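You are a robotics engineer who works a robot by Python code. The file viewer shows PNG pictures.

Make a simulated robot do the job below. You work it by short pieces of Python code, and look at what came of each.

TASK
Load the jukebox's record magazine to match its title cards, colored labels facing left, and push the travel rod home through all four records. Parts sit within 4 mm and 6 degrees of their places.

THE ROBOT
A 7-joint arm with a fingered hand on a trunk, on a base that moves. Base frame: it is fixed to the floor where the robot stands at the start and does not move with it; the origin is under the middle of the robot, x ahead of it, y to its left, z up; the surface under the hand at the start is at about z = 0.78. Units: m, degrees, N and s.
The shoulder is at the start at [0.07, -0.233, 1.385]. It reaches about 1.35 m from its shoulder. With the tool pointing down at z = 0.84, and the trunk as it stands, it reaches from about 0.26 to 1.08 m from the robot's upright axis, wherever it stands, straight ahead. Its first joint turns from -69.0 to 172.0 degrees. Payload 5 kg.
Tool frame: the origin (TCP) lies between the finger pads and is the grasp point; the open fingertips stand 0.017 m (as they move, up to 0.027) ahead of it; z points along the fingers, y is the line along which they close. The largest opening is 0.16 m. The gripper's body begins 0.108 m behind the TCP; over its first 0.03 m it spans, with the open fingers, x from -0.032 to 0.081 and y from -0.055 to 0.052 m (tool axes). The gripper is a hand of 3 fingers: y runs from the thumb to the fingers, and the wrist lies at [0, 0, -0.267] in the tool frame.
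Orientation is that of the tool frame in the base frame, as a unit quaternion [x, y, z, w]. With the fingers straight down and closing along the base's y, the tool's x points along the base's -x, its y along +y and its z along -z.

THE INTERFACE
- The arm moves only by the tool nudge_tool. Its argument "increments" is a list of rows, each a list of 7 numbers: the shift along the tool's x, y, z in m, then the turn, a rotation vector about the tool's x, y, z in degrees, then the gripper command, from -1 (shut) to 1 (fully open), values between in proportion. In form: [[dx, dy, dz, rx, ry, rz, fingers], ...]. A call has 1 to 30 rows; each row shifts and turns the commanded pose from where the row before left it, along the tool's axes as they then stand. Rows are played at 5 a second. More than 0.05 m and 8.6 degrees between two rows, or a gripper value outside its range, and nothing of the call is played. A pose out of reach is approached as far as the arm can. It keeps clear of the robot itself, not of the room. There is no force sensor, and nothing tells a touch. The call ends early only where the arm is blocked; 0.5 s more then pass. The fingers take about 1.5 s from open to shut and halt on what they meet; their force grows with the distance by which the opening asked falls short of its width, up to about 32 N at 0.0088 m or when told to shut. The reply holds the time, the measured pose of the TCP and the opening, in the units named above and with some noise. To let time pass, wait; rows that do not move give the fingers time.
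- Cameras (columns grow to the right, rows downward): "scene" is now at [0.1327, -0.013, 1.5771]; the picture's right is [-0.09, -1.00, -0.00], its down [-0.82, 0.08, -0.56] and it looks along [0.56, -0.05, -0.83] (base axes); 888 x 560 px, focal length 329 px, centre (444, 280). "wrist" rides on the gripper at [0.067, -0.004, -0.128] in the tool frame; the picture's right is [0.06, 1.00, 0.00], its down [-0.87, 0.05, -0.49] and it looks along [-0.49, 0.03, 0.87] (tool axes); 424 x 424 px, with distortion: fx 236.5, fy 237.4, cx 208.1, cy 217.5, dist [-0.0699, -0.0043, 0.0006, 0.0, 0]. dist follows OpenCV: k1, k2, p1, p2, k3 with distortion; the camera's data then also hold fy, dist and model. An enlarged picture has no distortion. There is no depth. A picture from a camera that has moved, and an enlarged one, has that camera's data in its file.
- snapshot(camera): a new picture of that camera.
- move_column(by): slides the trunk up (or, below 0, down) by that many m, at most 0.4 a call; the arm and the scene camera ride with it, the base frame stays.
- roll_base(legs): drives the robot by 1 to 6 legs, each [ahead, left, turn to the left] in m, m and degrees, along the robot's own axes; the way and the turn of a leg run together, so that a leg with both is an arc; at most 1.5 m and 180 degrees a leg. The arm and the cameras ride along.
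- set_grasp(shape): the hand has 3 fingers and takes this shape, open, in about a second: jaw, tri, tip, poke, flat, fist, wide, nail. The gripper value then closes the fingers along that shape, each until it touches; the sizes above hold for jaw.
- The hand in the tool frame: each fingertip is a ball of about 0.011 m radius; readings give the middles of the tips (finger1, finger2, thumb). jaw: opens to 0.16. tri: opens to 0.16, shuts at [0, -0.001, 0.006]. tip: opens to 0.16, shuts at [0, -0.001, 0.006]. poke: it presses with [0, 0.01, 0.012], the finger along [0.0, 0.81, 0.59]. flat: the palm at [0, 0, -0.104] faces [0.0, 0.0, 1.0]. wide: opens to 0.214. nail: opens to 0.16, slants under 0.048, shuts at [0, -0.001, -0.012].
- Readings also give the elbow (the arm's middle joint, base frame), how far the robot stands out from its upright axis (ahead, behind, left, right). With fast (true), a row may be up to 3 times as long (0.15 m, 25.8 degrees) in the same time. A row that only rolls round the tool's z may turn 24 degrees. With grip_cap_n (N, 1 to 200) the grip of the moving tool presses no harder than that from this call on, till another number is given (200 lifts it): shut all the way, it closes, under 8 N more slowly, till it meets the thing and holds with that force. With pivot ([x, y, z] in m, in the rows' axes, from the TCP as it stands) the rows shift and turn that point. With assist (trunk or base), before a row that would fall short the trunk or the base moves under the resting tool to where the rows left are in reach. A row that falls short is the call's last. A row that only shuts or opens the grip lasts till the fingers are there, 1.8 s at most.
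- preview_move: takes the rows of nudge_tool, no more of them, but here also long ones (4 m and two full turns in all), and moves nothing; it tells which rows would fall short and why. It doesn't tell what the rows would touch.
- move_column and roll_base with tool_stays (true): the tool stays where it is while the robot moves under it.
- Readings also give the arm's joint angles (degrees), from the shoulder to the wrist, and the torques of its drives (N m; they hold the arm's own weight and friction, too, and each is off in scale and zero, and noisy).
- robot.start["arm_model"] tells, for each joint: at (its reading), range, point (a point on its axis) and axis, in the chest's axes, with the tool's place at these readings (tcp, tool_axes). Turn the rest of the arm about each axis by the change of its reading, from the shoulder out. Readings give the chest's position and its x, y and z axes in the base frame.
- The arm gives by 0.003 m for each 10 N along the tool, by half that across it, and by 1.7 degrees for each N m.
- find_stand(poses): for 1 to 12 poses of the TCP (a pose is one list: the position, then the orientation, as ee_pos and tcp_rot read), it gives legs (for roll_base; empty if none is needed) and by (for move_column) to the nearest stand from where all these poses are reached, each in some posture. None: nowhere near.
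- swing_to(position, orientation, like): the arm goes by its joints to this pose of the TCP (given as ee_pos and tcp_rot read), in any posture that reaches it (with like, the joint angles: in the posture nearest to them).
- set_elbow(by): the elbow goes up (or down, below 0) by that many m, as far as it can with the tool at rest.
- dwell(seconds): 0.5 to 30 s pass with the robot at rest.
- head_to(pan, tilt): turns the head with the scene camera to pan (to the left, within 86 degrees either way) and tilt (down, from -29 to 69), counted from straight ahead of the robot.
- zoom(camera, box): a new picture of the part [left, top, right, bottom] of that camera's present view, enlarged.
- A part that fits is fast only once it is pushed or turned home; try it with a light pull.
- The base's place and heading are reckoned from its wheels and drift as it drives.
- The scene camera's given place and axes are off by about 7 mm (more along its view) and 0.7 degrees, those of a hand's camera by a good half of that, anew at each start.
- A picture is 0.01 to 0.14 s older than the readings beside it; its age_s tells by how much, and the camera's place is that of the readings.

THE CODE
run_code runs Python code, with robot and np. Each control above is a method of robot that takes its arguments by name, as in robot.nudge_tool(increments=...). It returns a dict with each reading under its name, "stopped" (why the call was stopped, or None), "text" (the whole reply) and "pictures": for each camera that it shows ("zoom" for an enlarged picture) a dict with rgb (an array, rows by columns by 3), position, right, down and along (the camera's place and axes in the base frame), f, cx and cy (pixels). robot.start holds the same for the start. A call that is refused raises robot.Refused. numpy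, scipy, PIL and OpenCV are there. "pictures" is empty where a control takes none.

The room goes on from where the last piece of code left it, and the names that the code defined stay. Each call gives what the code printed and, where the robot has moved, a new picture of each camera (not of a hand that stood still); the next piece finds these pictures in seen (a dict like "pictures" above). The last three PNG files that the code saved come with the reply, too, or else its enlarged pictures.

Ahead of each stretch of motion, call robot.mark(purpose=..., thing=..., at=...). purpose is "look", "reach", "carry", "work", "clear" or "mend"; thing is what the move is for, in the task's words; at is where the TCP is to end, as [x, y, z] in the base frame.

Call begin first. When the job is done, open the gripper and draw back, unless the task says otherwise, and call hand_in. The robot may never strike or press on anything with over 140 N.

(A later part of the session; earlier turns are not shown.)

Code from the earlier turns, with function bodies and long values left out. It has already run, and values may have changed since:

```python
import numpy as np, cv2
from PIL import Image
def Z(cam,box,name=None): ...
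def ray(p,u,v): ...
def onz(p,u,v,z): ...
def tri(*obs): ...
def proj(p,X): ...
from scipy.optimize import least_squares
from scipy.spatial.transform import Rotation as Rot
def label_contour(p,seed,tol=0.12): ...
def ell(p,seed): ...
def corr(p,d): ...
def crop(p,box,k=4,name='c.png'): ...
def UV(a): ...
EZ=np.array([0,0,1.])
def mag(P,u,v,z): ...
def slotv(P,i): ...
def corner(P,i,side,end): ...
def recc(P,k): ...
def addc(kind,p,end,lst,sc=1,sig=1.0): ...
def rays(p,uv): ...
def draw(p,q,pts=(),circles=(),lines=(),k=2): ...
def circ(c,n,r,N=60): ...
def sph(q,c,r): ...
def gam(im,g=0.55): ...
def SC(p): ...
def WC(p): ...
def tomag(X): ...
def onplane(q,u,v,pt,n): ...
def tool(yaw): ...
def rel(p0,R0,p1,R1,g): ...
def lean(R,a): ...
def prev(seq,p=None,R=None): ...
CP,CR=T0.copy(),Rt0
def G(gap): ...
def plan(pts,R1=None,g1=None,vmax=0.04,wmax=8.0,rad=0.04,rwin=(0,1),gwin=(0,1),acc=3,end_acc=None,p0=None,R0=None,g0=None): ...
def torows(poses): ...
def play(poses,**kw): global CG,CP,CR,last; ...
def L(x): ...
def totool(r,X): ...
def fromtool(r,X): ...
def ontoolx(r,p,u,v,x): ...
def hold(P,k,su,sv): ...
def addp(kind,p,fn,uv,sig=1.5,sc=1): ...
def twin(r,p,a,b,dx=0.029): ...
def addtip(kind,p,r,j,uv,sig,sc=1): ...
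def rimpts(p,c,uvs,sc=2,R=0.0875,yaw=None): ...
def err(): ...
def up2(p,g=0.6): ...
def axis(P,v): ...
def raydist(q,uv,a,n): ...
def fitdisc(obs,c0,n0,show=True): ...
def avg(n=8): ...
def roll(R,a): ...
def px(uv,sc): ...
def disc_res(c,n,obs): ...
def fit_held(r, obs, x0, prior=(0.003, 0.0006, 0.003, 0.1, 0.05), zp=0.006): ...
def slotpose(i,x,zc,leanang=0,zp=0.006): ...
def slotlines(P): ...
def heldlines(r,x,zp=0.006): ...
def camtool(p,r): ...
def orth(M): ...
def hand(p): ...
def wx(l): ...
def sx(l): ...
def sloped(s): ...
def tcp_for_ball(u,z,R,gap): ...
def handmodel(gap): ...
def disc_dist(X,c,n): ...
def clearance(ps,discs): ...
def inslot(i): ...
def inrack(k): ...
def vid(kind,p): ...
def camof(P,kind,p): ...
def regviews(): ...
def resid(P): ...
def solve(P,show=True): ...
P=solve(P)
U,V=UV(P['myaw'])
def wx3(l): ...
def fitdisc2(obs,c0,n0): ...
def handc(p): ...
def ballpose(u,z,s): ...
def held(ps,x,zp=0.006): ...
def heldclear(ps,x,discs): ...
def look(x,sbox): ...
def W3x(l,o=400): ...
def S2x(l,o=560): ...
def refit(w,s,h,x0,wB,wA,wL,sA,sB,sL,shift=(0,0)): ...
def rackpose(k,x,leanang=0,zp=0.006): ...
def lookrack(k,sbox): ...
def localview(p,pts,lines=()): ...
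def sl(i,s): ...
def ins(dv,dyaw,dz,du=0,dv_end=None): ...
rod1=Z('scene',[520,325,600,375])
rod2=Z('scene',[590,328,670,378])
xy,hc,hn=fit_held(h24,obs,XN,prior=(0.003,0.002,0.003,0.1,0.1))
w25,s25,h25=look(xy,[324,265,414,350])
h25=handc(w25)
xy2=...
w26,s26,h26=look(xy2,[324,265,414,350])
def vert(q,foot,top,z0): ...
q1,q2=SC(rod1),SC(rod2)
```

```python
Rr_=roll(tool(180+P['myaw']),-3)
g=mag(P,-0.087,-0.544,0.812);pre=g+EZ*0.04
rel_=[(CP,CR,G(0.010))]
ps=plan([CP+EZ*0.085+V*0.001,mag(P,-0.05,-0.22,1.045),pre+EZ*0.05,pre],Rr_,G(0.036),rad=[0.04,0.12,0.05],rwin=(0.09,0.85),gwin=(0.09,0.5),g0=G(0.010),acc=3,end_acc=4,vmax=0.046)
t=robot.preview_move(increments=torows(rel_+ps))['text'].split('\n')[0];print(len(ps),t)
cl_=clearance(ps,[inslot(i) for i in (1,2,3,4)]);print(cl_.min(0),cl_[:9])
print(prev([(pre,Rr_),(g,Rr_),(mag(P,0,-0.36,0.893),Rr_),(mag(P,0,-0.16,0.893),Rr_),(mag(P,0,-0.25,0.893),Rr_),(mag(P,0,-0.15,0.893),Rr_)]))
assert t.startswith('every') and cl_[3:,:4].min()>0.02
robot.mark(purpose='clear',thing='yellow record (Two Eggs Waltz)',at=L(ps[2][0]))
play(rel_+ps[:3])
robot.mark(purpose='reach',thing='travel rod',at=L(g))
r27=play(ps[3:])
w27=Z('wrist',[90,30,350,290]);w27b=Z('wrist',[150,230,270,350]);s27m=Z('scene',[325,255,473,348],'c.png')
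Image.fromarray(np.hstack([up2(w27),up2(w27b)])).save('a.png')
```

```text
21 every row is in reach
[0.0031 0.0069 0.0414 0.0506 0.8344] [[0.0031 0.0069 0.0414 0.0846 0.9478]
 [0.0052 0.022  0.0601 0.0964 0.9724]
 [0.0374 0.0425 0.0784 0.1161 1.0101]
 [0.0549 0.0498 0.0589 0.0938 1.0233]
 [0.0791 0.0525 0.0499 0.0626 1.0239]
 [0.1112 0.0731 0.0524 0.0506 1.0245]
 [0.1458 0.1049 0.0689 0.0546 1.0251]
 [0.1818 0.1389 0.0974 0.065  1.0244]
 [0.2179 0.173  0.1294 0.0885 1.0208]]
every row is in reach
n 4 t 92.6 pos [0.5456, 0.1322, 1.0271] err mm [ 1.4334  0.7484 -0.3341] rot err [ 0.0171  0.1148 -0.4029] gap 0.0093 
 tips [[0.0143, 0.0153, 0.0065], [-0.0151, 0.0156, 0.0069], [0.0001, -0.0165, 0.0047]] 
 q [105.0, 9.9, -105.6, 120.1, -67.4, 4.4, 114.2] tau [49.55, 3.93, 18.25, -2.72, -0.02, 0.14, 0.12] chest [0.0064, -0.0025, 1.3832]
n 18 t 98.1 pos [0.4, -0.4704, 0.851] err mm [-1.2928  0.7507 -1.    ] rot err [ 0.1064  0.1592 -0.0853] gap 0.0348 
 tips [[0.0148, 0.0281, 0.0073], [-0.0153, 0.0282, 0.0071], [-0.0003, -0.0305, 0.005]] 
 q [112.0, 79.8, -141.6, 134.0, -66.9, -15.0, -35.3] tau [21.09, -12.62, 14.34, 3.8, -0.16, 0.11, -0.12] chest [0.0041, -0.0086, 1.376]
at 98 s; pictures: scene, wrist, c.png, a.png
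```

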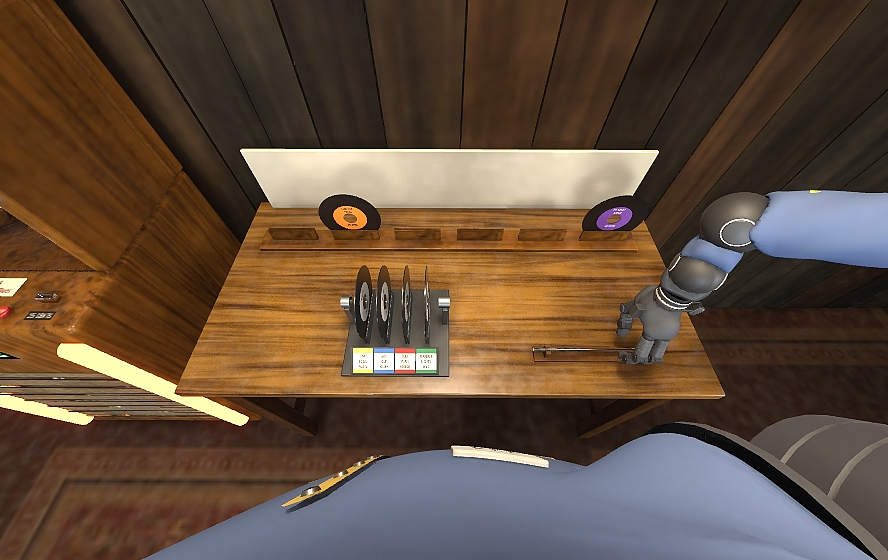

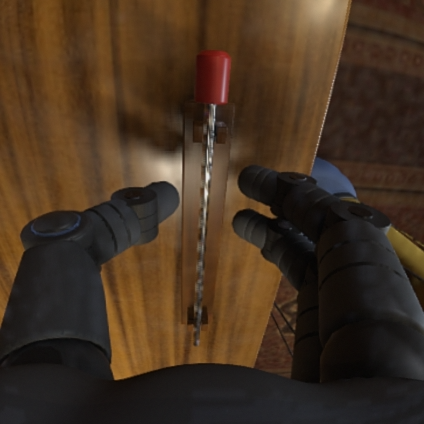

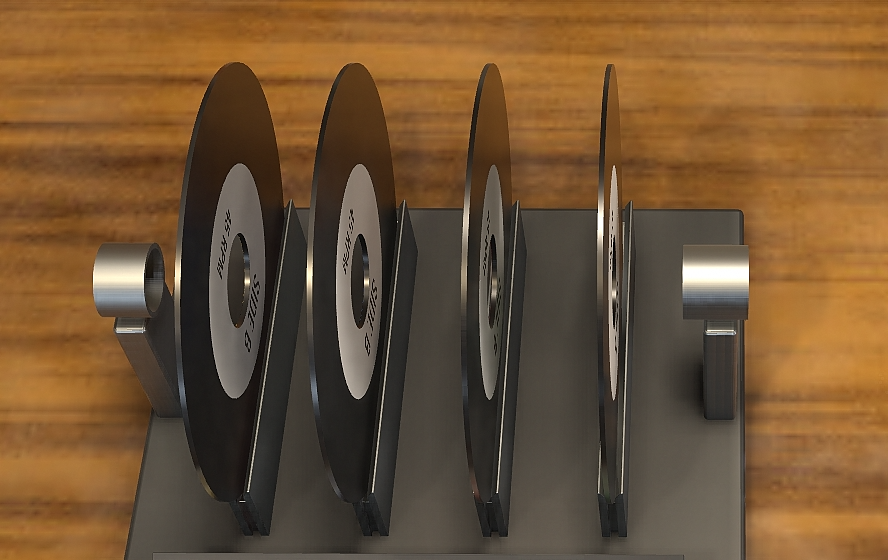

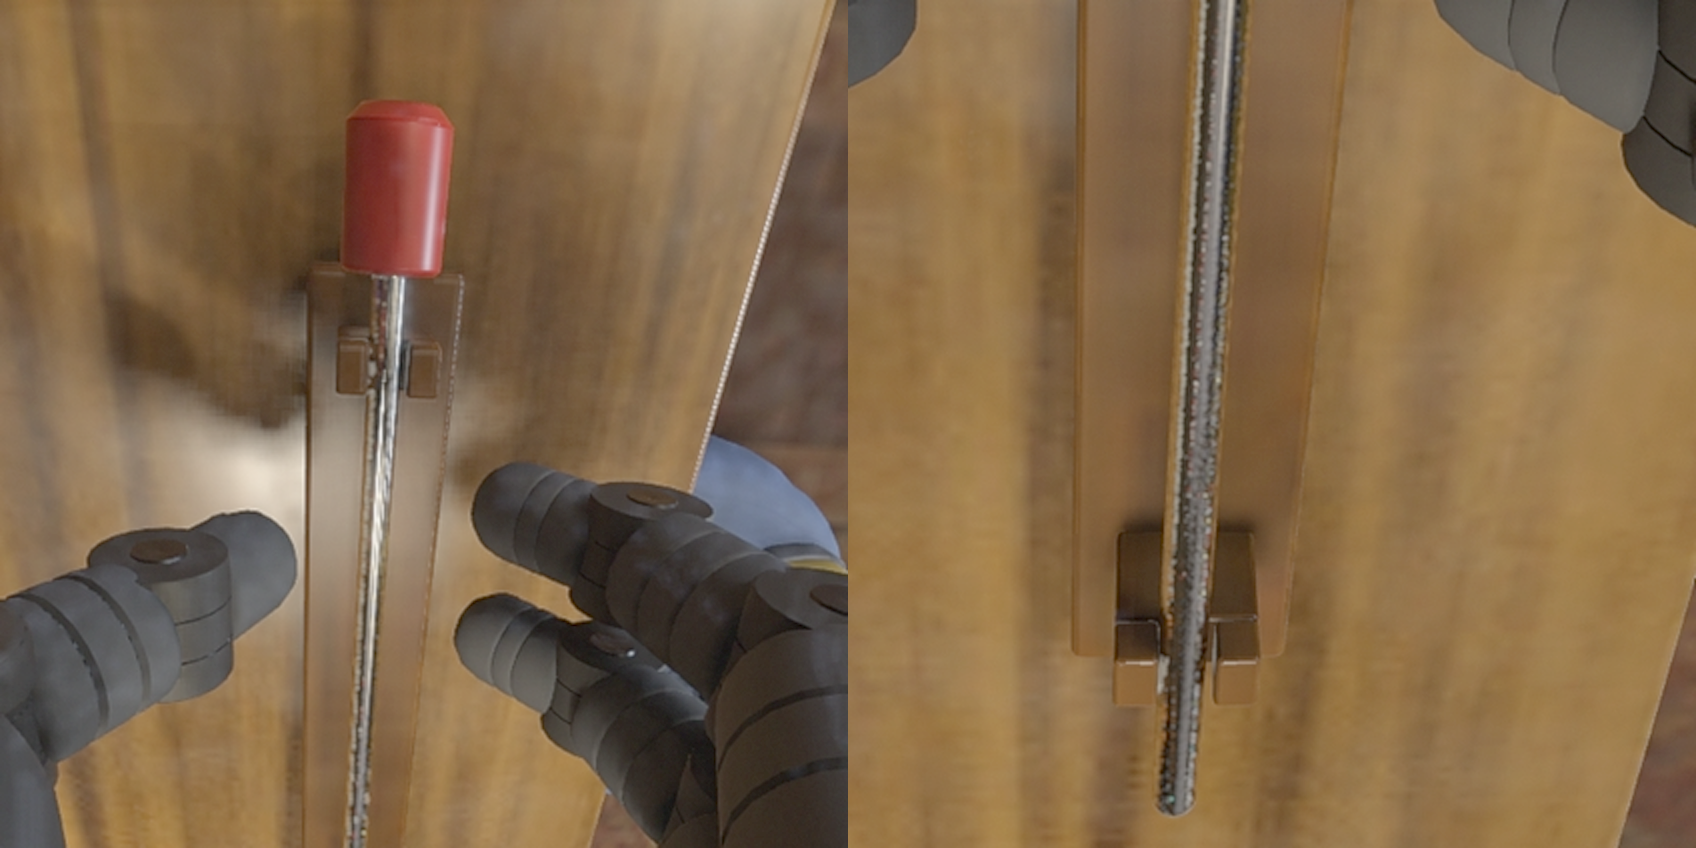

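```python
qa,qb=WC(w27),WC(w27b);h27=handc(w27)
tip,e=tri((qb,*px((1177-848,800),2)),(q1,143,298));print('tip',tomag(tip),e)
face,e=tri((qa,*px((390,275),2)),(q2,567,270));print('face',tomag(face),e)
end,e=tri((qa,*px((401,103),2)),(q2,700,272));print('end',tomag(end),e)
print('post top',[ (tomag(X),e) for X,e in [tri((qa,*px((434,397),2)),(q2,478,317)),tri((qa,*px((337,393),2)),(q2,444,217))]])
print('hand',tomag(h27['ee_pos']),tomag(r27['ee_pos']),tomag(CP),'rod in tool',totool(h27,tip),totool(h27,face))
def wid(q,a,b,sc,X): 
    return np.linalg.norm(np.array(a)-b)/sc/q['f']*((X-q['position'])@q['along'])
print('dia',wid(qa,(372,277),(406,279),2,face),wid(qb,(1163,560),(1211,562),2,tip-V*0.06),'knob',wid(qa,(341,255),(442,260),2,face-V*0.003))
w27c=Z('wrist',[178,42,249,113]);Image.fromarray(up2(w27c)).save('a.png')
```

```text
tip [-0.0884 -0.3334  0.811 ] [0.0002, 0.0002]
face [-0.0879 -0.5989  0.8102] [0.0003, 0.0003]
end [-0.0877 -0.6298  0.8081] [0.0001, 0.0001]
post top [(array([-0.0999, -0.5739,  0.8133]), [0.0005, 0.0005]), (array([-0.077 , -0.5736,  0.8136]), [0.0003, 0.0003])]
hand [-0.0875 -0.5438  0.8516] [-0.0884 -0.5434  0.851 ] [-0.087 -0.544  0.852] rod in tool [-0.2103 -0.0006  0.0412] [ 0.0552 -0.0021  0.0412]
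dia 0.007523274003778278 0.007562203272804928 knob 0.022127405033615082
at 98 s; pictures: a.png
```

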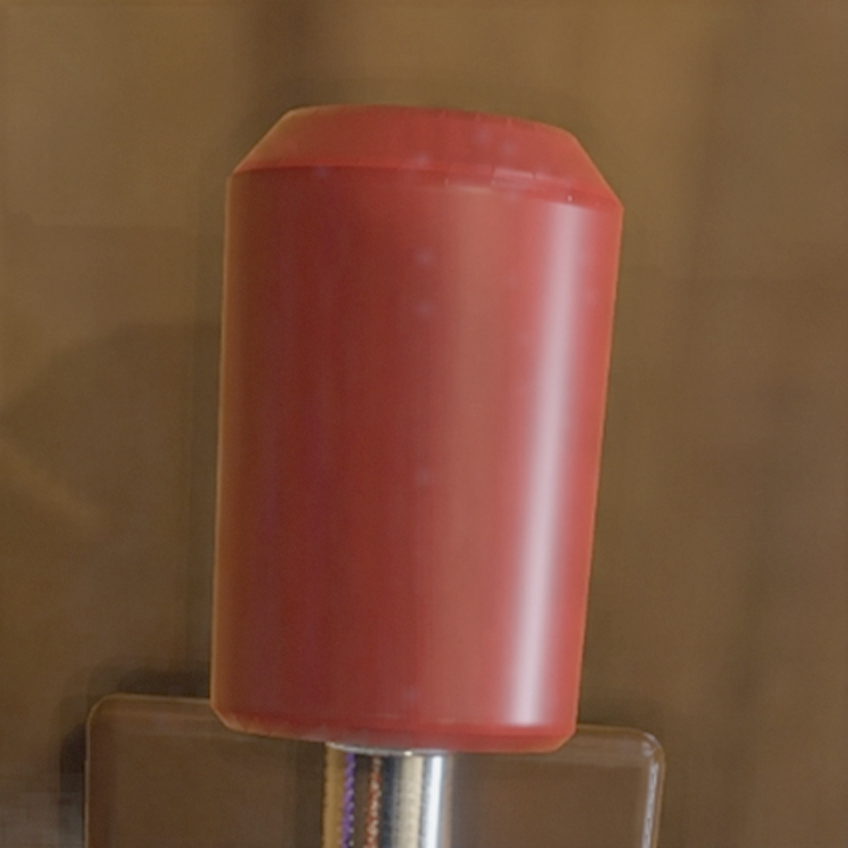

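```python
g=mag(P,-0.0882,-0.5435,0.816)
ps=plan([g],g1=G(0.022),vmax=0.015,acc=1.5)
ps+=[(ps[-1][0],ps[-1][1],-1)]
r28=play(ps,grip_cap_n=15)
w28=Z('wrist',[90,30,350,290]);w28b=Z('wrist',[150,245,270,365]);s28=Z('scene',[520,300,680,400],'b.png')
Image.fromarray(np.hstack([up2(w28),up2(w28b)])).save('a.png')
h28=handc(w28);print(tomag(h28['ee_pos']),totool(h28,tip),totool(h28,face))
```

```text
n 5 t 101.1 pos [0.3971, -0.4692, 0.8154] err mm [-3.0455  1.3394 -0.6   ] rot err [ 0.1912  0.2363 -0.0874] gap 0.0035 
 tips [[0.0147, 0.0111, 0.0059], [-0.0154, 0.0116, 0.0061], [-0.0004, -0.0137, 0.004]] 
 q [106.9, 78.3, -141.4, 132.1, -62.6, -17.5, -36.7] tau [22.7, -9.47, 15.3, 5.51, -0.29, 0.1, -0.03] chest [0.0026, -0.009, 1.3701]
[-0.0894 -0.5434  0.8149] [-0.21   -0.0007  0.0046] [ 0.0555 -0.0018  0.0044]
at 101 s; pictures: scene, wrist, b.png, a.png
```

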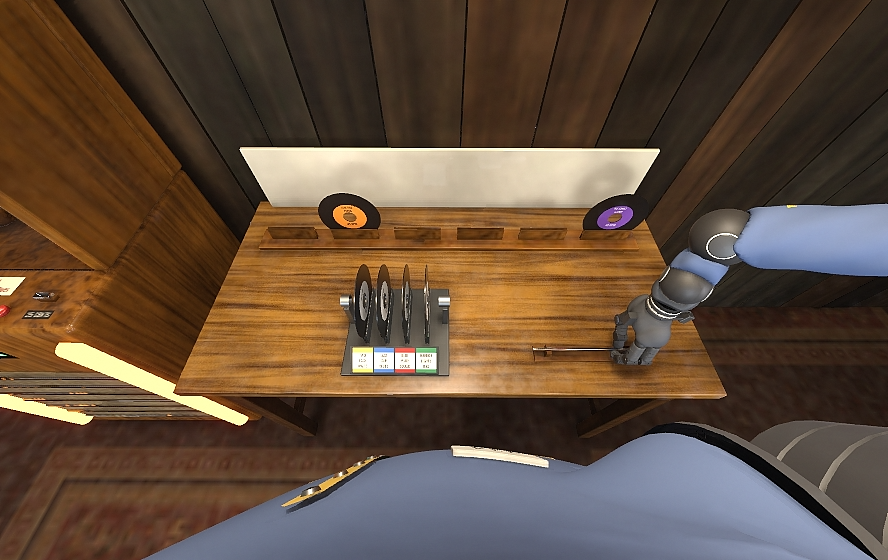

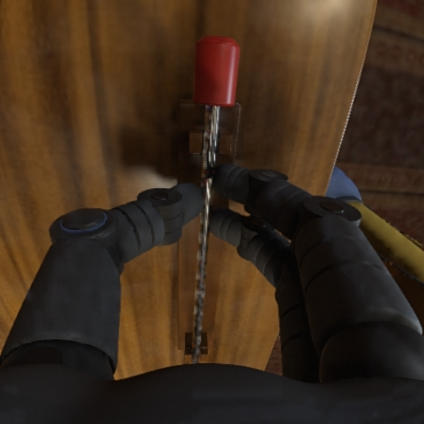

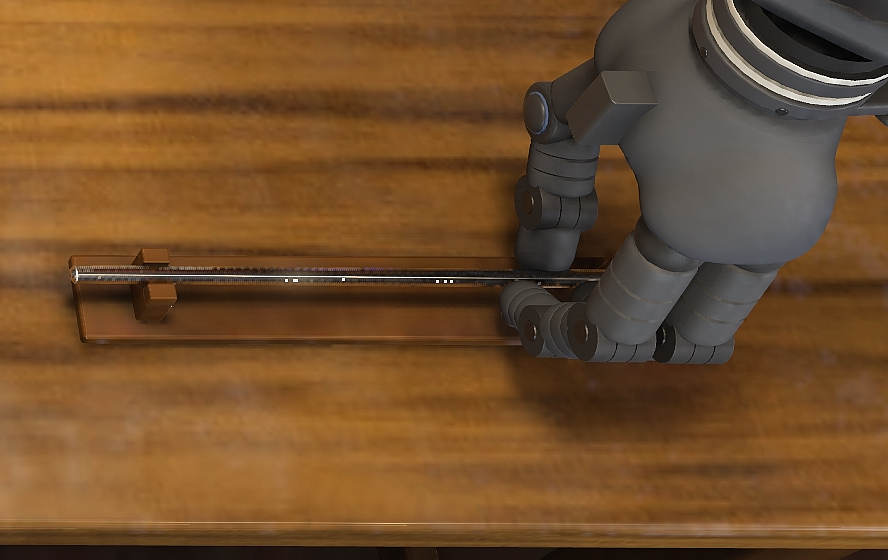

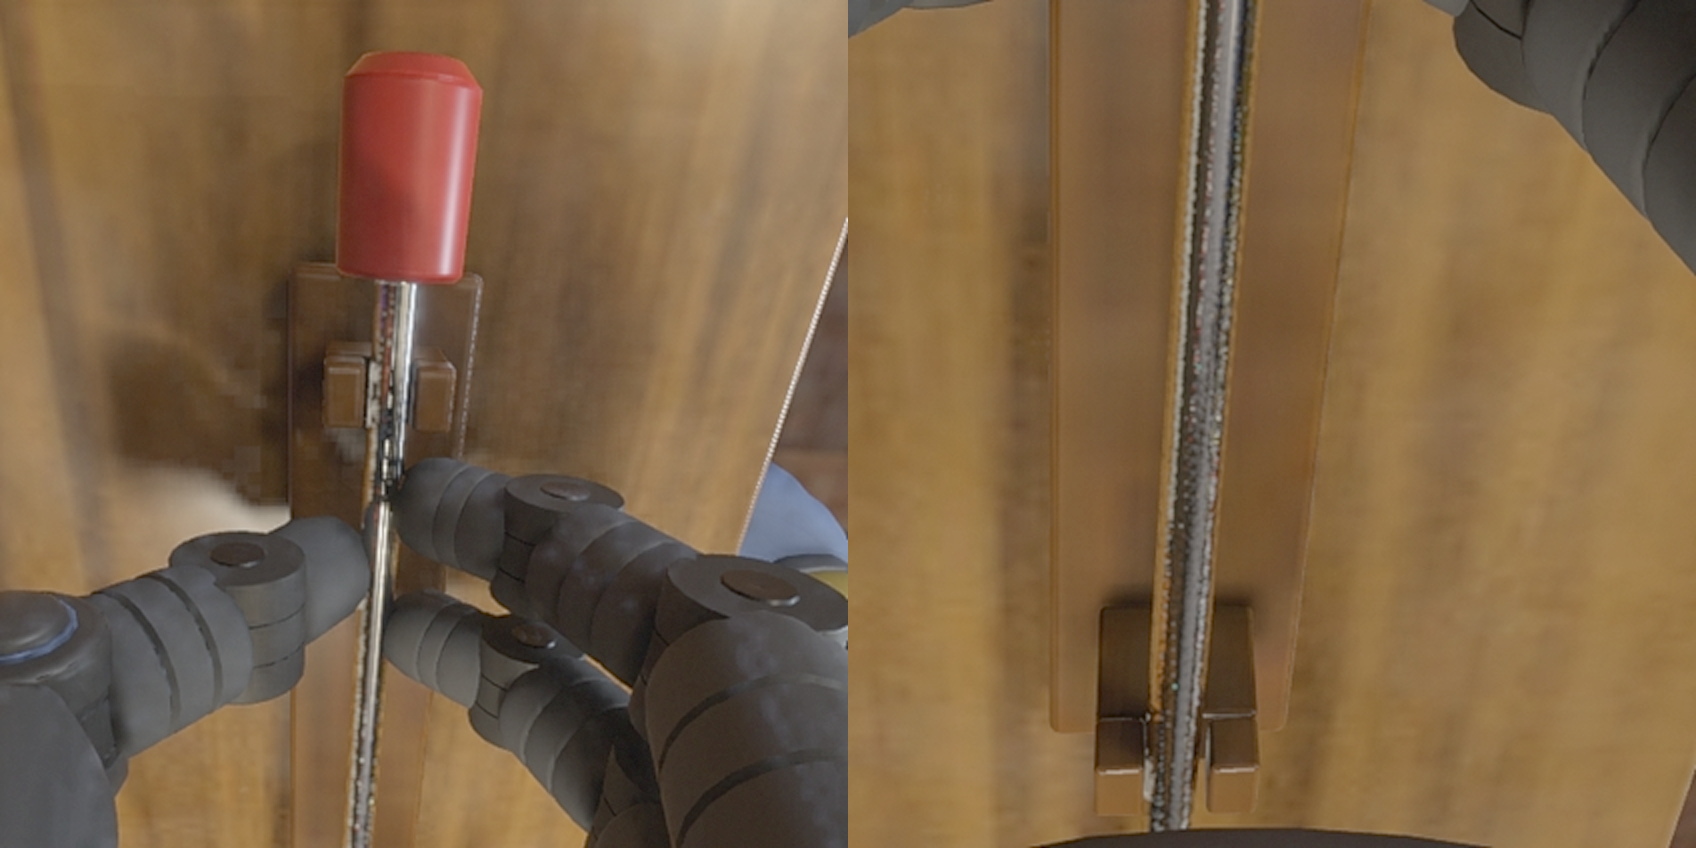

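```python
robot.mark(purpose='carry',thing='travel rod',at=L(mag(P,0,-0.355,0.892)))
r29=play(plan([CP+EZ*0.02],vmax=0.007,acc=1.5))
w29=Z('wrist',[90,30,350,290]);w29b=Z('wrist',[150,255,270,375]);s29=Z('scene',[520,300,680,400],'b.png')
Image.fromarray(np.hstack([up2(w29),up2(w29b)])).save('a.png')
```

```text
n 4 t 102.2 pos [0.3975, -0.469, 0.8366] err mm [-2.6455  1.5394  0.6   ] rot err [ 0.2683  0.1515 -0.0896] gap 0.0035 
 tips [[0.0147, 0.0111, 0.0059], [-0.0154, 0.0116, 0.0061], [-0.0004, -0.0137, 0.004]] 
 q [111.0, 80.1, -141.0, 134.2, -66.8, -15.5, -35.3] tau [20.0, -13.61, 16.03, 4.38, -0.15, 0.3, -0.02] chest [0.0032, -0.0074, 1.3625]
at 102 s; pictures: scene, wrist, b.png, a.png
```

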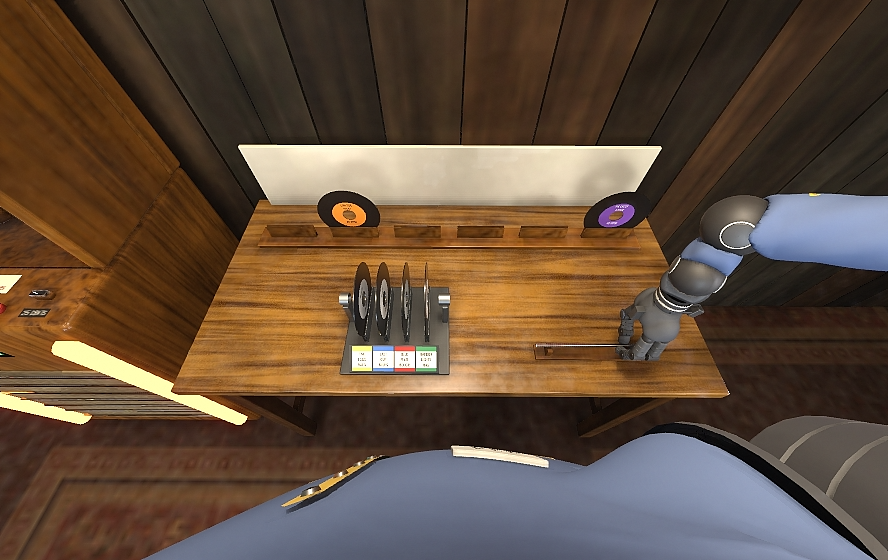

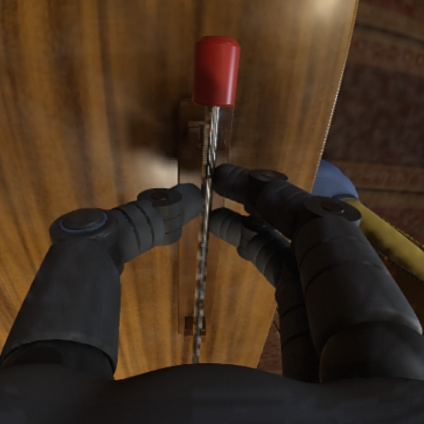

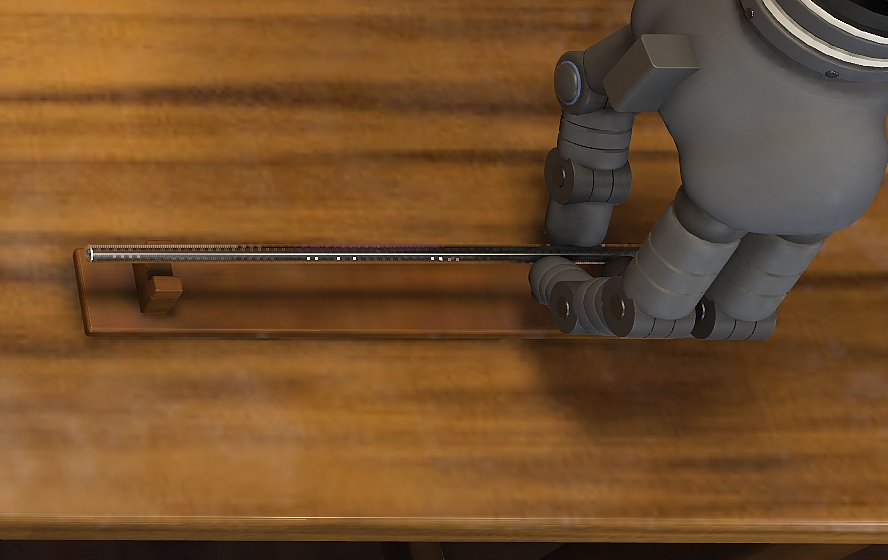

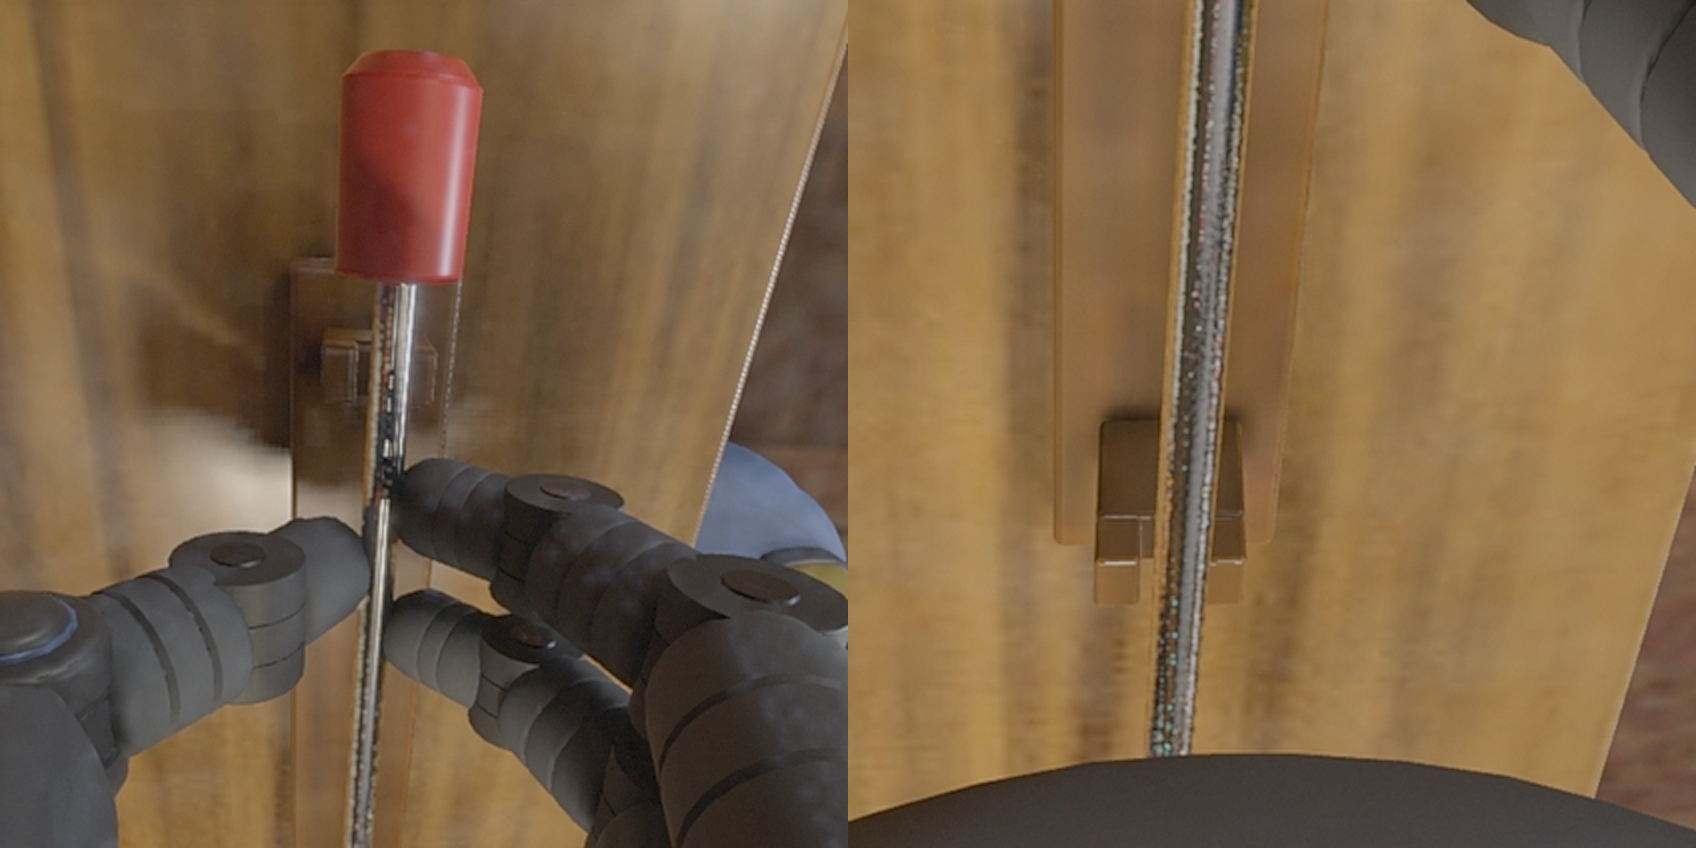

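```python
LR=np.linalg.norm(tip-face);print(LR)
def rodline(x): d=np.array([-1,x[3],x[4]]);return np.array(x[:3]),d/np.linalg.norm(d)
def fit_rod(h,pts,lines,x0,prior=(0.002,0.001,0.0015,0.03,0.03)):
    Rr=Rot.from_quat(h['tcp_rot'])
    def res(x):
        f,d=rodline(x);F=fromtool(h,f);D=Rr.apply(d);r=list((x-x0)/np.array(prior))
        for q,s,uv,sig in pts: r+=list((proj(q,F+D*s)[0]-uv)/sig)
        for q,uv,sig in lines:
            a,b=proj(q,np.array([F,F+D*LR]));t=(b-a)/np.linalg.norm(b-a);e=np.array(uv)-a;r.append((t[0]*e[1]-t[1]*e[0])/sig)
        return r
    s=least_squares(res,np.array(x0,float),x_scale=[1e-3]*3+[1e-2]*2);f,d=rodline(s.x);F=fromtool(h,f);D=Rr.apply(d)
    print('rms',np.sqrt(np.mean(s.fun**2)).round(2),s.x,'sd',np.sqrt(np.diag(np.linalg.pinv(s.jac.T@s.jac))));print('face',tomag(F),'tip',tomag(F+D*LR),'yaw',np.degrees(D@U).round(2),'pitch',np.degrees(D[2]).round(2))
    return s.x
h29=handc(w29);qa,qb,qs=WC(w29),WC(w29b),SC(s29)
xrod=fit_rod(h29,[(qa,0,px((396,282),2),1),(qs,LR,np.array((90,253.5)),1)],[(qa,px((362,830),2),0.7),(qb,px((1222-848,5),2),1),(qb,px((1171-848,745),2),1),(qs,(500,253.5),1)],np.array([0.0555,-0.0012,0.0044,0.003,0]))
def rodpose(x,vtip,du=0,dz=0):
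    f,d=rodline(x);R0_=roll(tool(180+P['myaw']),-3)
    R=Rot.align_vectors([V],[R0_.apply(d)])[0]*R0_
    return axis(P,vtip)+U*du+EZ*dz-R.apply(f+d*LR),R
pre,Rp=rodpose(xrod,P['vRo']-0.014);print(tomag(pre),np.degrees((CR.inv()*Rp).as_rotvec()),'err now',tomag(h29['ee_pos'])-tomag(CP))
```

```text
0.2654511026132278
rms 0.58 [ 0.056  -0.0015  0.0051  0.0016  0.0192] sd [0.0003 0.0002 0.0011 0.0017 0.0061]
face [-0.0898 -0.5992  0.8324] tip [-0.0896 -0.3337  0.8284] yaw 0.05 pitch -0.87
[-0.0007 -0.3533  0.8935] [ 0.     -1.0972  0.094 ] err now [-0.0026  0.0003  0.0018]
at 102 s; pictures: none, as the robot has not moved
```

```python
pre,Rp=rodpose(xrod,P['vRo']-0.014)
OFF=np.array([-0.0005,0.001,0.001])
ps=plan([pre-V*0.07-OFF,pre-OFF],Rp,rad=0.06,rwin=(0,0.7),vmax=0.028,acc=3,end_acc=4)
t=robot.preview_move(increments=torows(ps))['text'].split('\n')[0];print(len(ps),t);assert t.startswith('every')
r30=play(ps)
def lookrod(x,sbox):
    w=Z('wrist',[90,30,350,290]);wb=Z('wrist',[130,235,290,395]);s=Z('scene',sbox);h=handc(w)
    f,d=rodline(x);F=fromtool(h,f);D=Rot.from_quat(h['tcp_rot']).apply(d);print('face',tomag(F),'tip',tomag(F+D*LR),'hand err',tomag(h['ee_pos'])-tomag(CP))
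    ln=[np.array([F,F+D*LR]),circ(axis(P,P['vRo']),V,P['ar']),circ(axis(P,P['vRo']),V,0.006),circ(axis(P,P['vRi']),V,P['ar'])]
    Image.fromarray(np.hstack([up2(w),up2(wb)])).save('a.png')
    Image.fromarray(draw(s,SC(s),lines=ln,k=2)).save('b.png')
    return w,wb,s,h
w30,w30b,s30,h30=lookrod(xrod,[420,270,568,340])
s30b=Z('scene',[425,282,499,328]);Image.fromarray(up2(s30b,0.7)).save('c.png')
```

```text
12 every row is in reach
n 12 t 105.0 pos [0.5049, -0.2899, 0.8935] err mm [-0.8583  0.5369  1.0111] rot err [-0.0931  0.139   0.0438] gap 0.0035 
 tips [[0.0147, 0.0111, 0.0059], [-0.0154, 0.0116, 0.0061], [-0.0004, -0.0137, 0.004]] 
 q [101.2, 54.9, -121.8, 133.2, -68.6, -7.3, -9.9] tau [38.12, -3.57, 17.94, 2.05, -0.05, 0.21, 0.11] chest [0.0059, -0.0061, 1.3638]
face [-0.0003 -0.4104  0.8862] tip [ 0.0001 -0.1449  0.8862] hand err [-0.0012 -0.0003 -0.0001]
at 105 s; pictures: scene, wrist, a.png, b.png, c.png
```

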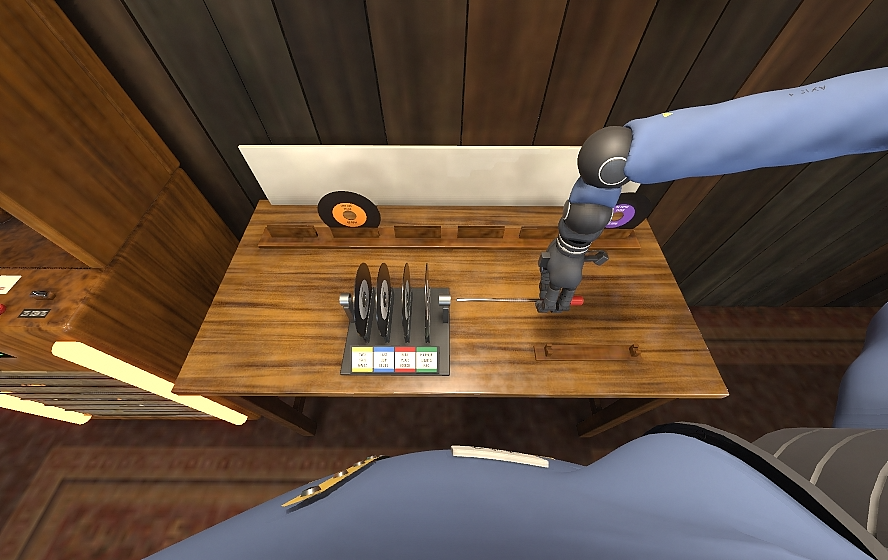

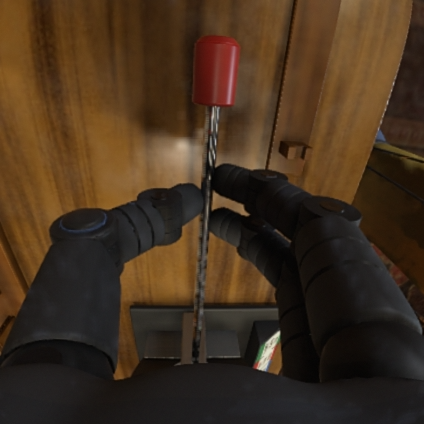

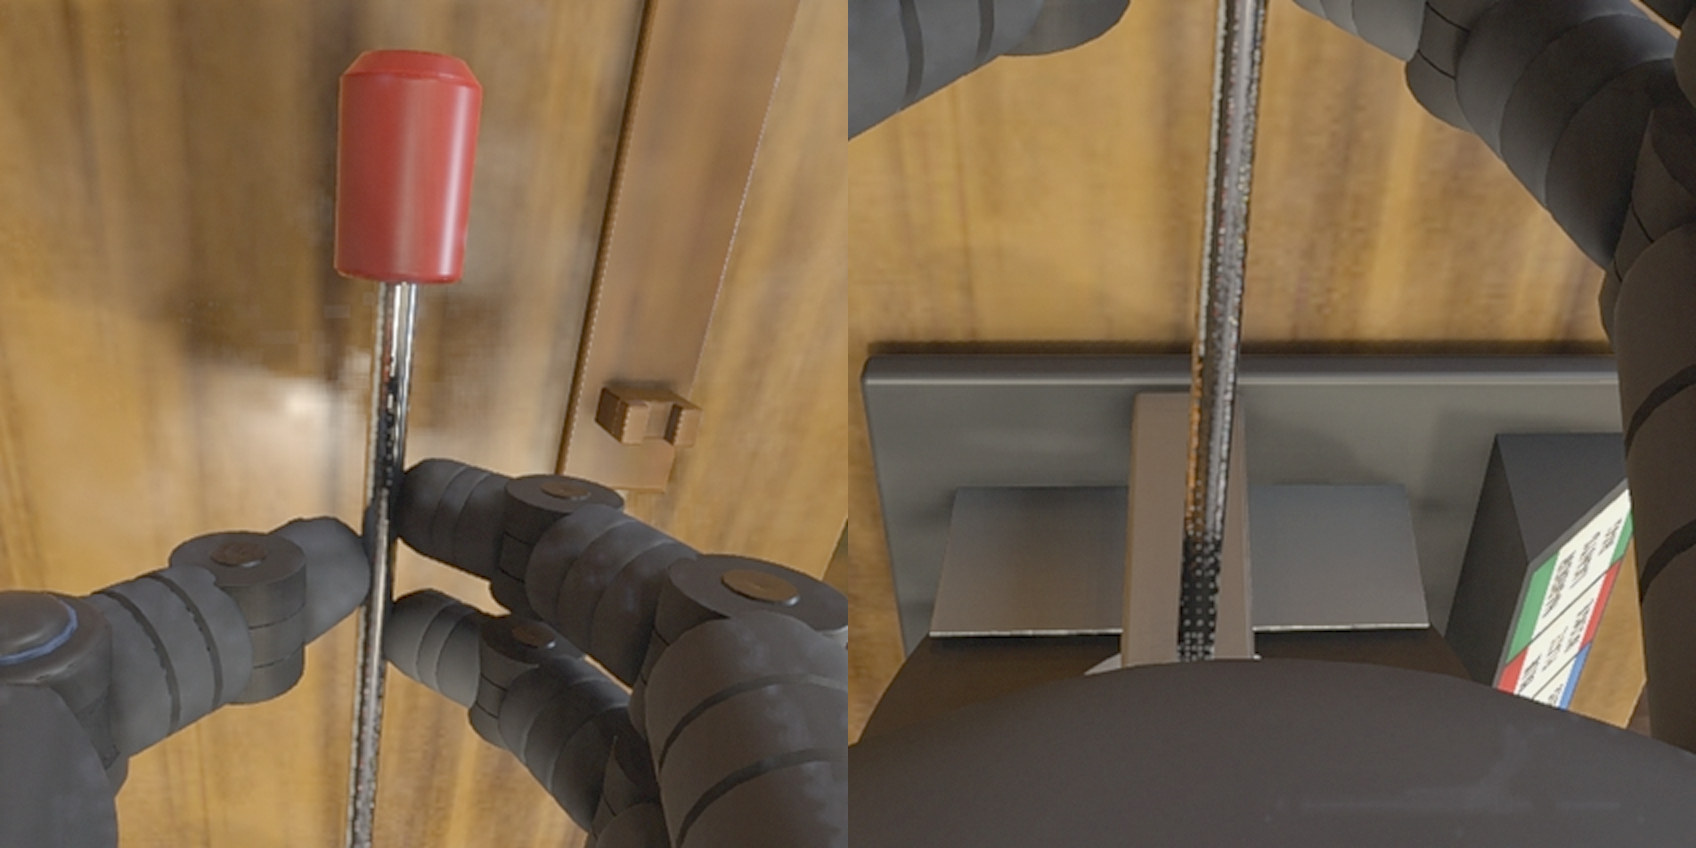

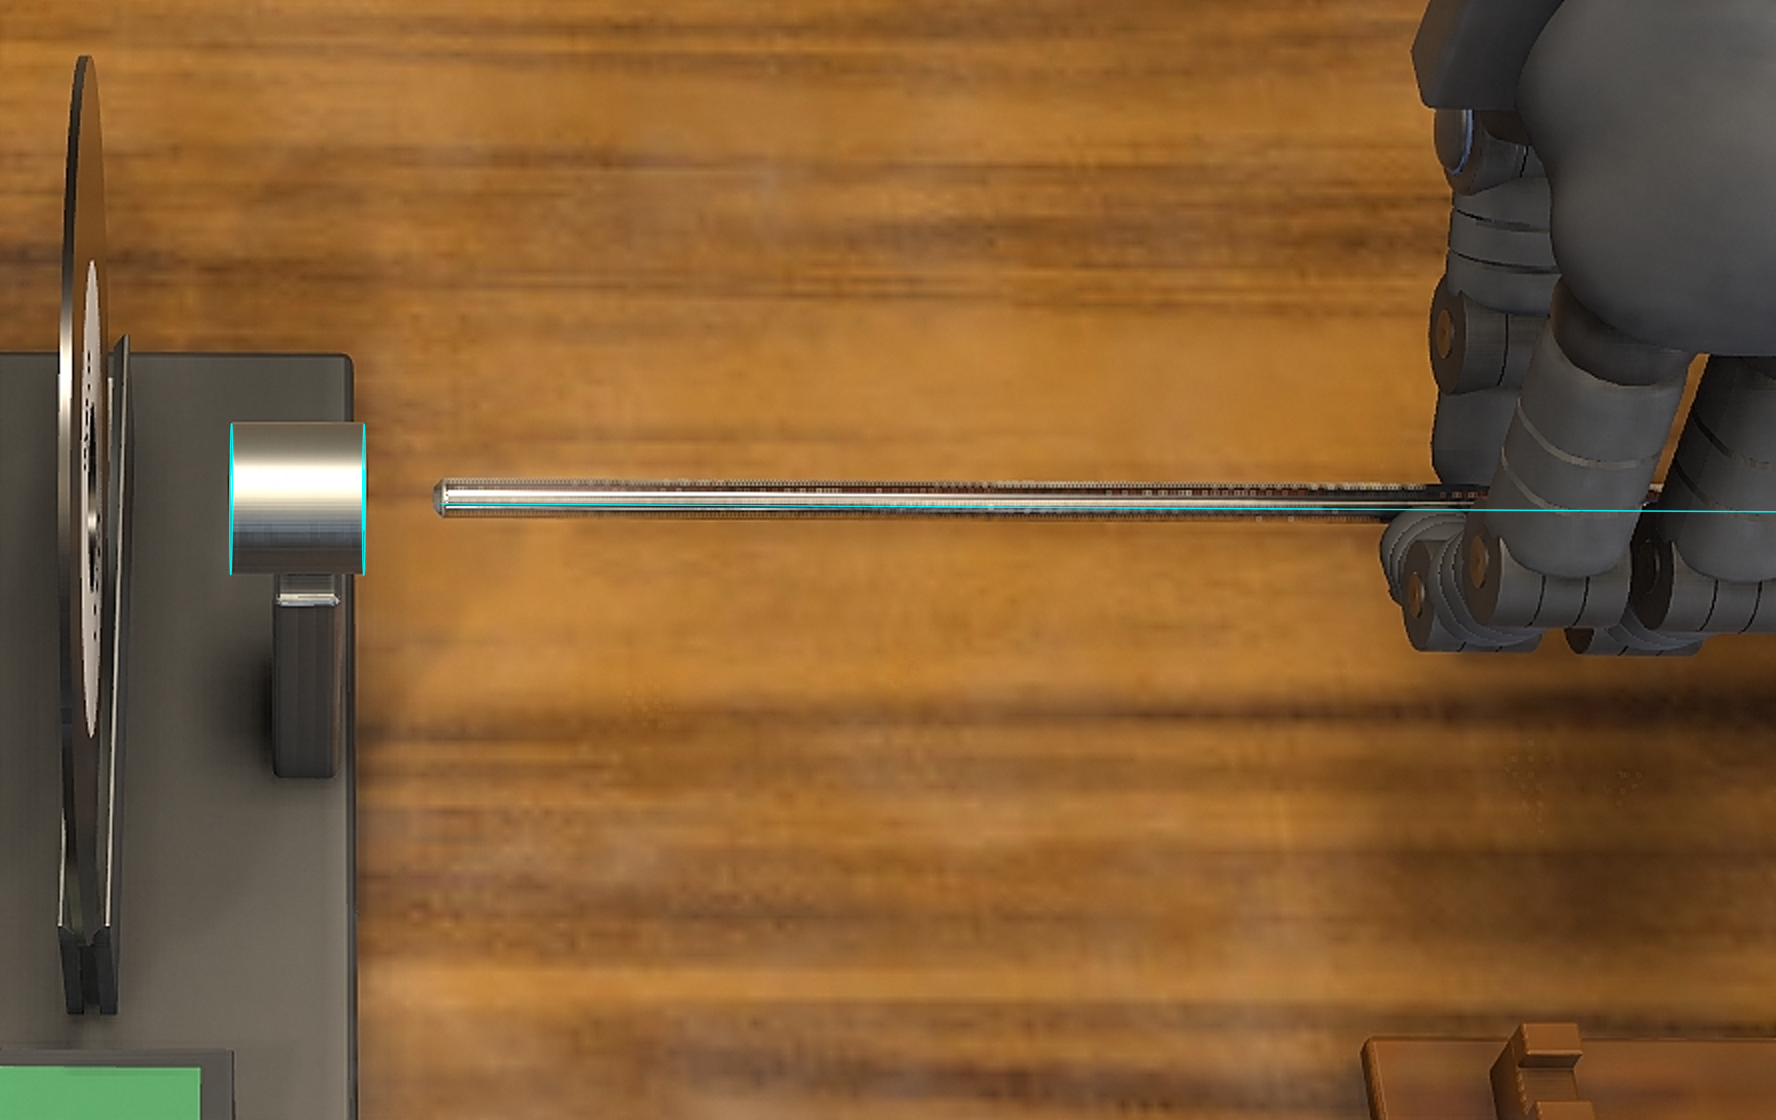

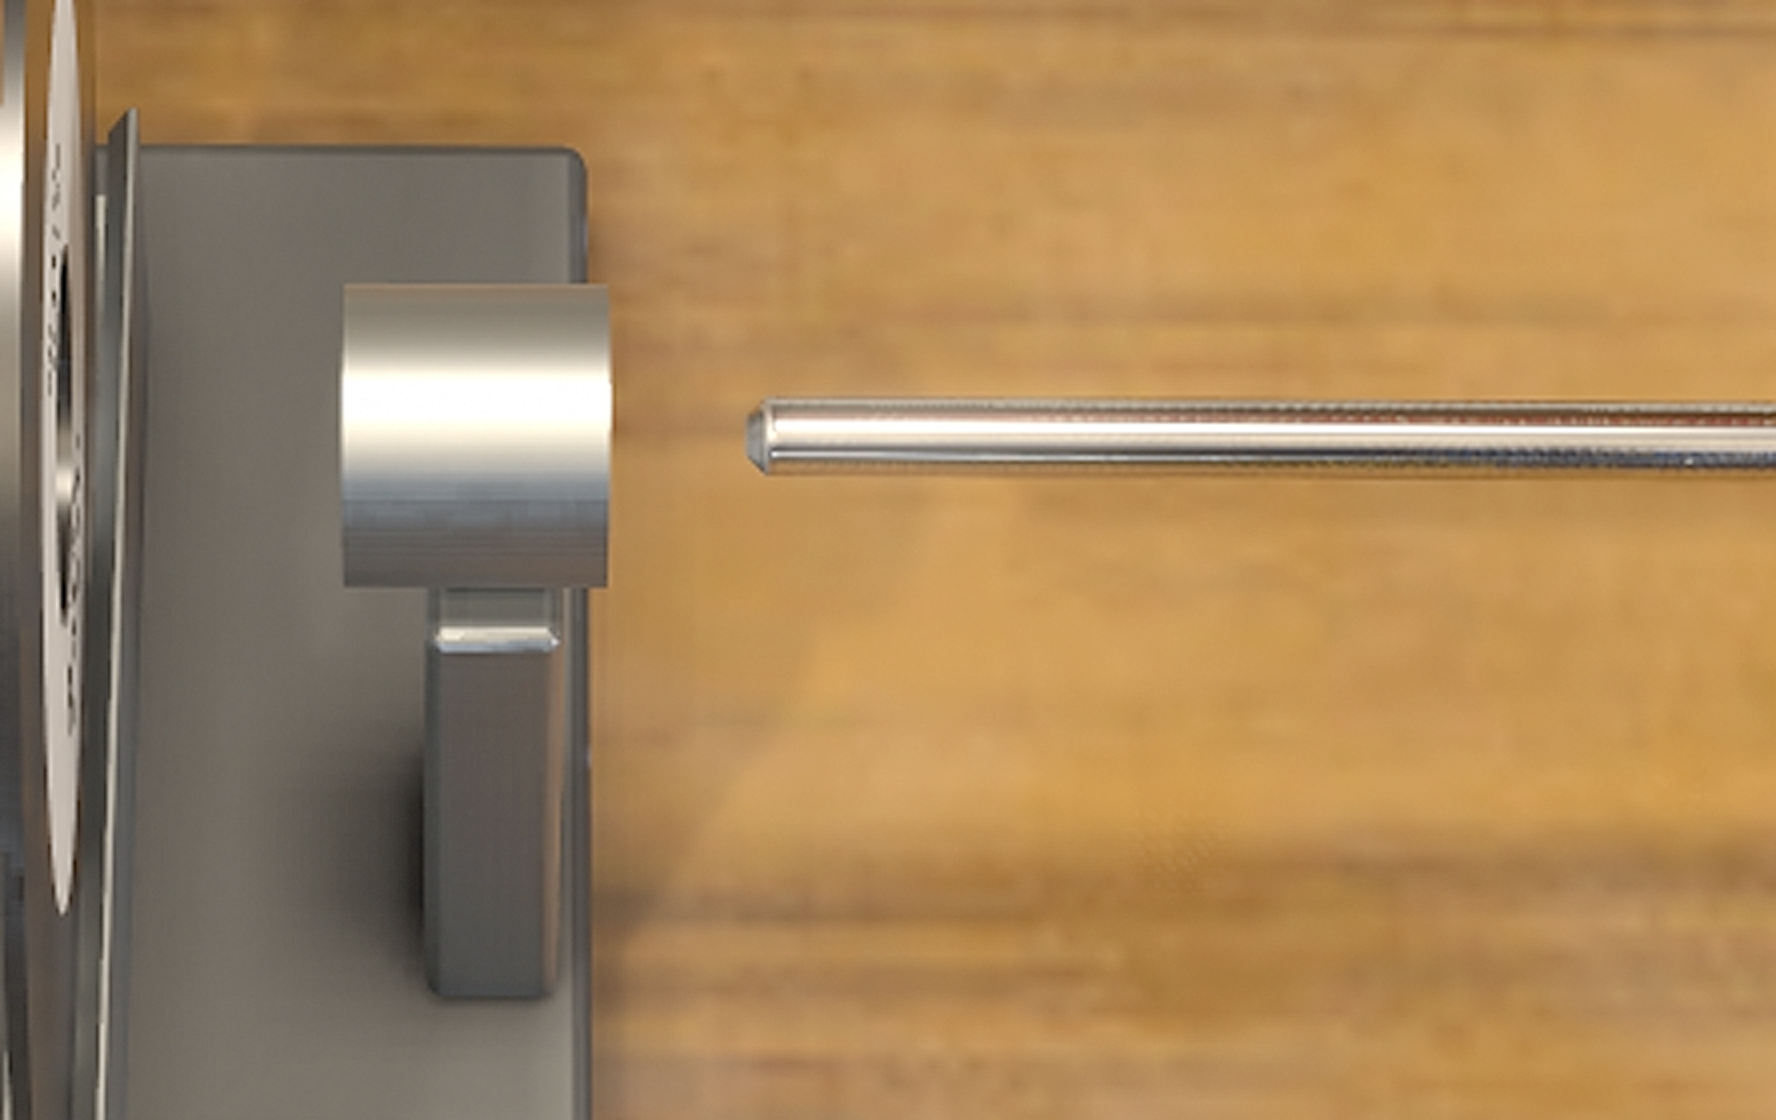

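```python
localview(w30b,[(corner(P,4,-1,1),px((931-848,635),2)),(corner(P,4,-1,-1),px((1429-848,627),2))])
h30=handc(w30b);qa,qb,qs,qs2=WC(w30),WC(w30b),SC(s30),SC(s30b)
print('ring centre px',proj(qs2,axis(P,P['vRo']))[0]*2+0.5,'post px',proj(qb,mag(P,P['au'],-0.124,0.872))[0]*2+[848.5,0.5])
xrod2=fit_rod(h30,[(qa,0,px((396,282),2),1),(qs2,LR,px((768,436.5),2),1)],[(qa,px((362,830),2),0.7),(qb,px((1243-848,5),2),0.7),(qb,px((1197-848,650),2),0.7),(qs,px((1350,503.5),2),0.5),(qs2,px((1750,442),2),1)],xrod,prior=(0.002,0.001,0.002,0.03,0.03))
print('axis u,z',P['au'],P['az'])
```

```text
view delta [ 0.5817  0.805  -0.2319 -0.0404  0.0075 -0.0501] rms 0.5218963136413997
ring centre px [606.291  437.8455] post px [1187.8223  668.9422]
rms 1.04 [ 0.0569 -0.0014  0.0027  0.0013  0.02  ] sd [0.0002 0.0002 0.0006 0.0016 0.0035]
face [-0.0008 -0.4107  0.8892] tip [-0.0005 -0.1452  0.8892] yaw 0.07 pitch -0.0
axis u,z 0.0003350270628624722 0.8872832175770619
at 105 s; pictures: none, as the robot has not moved
```

```python
robot.mark(purpose='work',thing='travel rod',at=L(axis(P,-0.163)+EZ*0.004))
t=CP+U*0.0005-EZ*0.001
r31=play(plan([t+V*0.009,t+V*0.05],vmax=0.007,acc=2,end_acc=1))
w31,w31b,s31,h31=lookrod(xrod2,[400,270,548,340])
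```

```text
n 9 t 107.3 pos [0.509, -0.2393, 0.8918] err mm [-1.9887  1.4087  0.3111] rot err [ 0.0724  0.2947 -0.1205] gap 0.0035 
 tips [[0.0147, 0.0111, 0.0059], [-0.0154, 0.0116, 0.0061], [-0.0004, -0.0137, 0.004]] 
 q [99.8, 48.6, -120.2, 132.9, -67.9, -7.3, -3.8] tau [41.85, -3.13, 16.79, 2.73, -0.15, 0.43, -0.08] chest [0.0047, -0.0056, 1.363]
face [ 0.0002 -0.3597  0.8867] tip [ 0.0005 -0.0943  0.8875] hand err [-0.0012  0.0013 -0.0007]
at 107 s; pictures: scene, wrist, a.png, b.png
```

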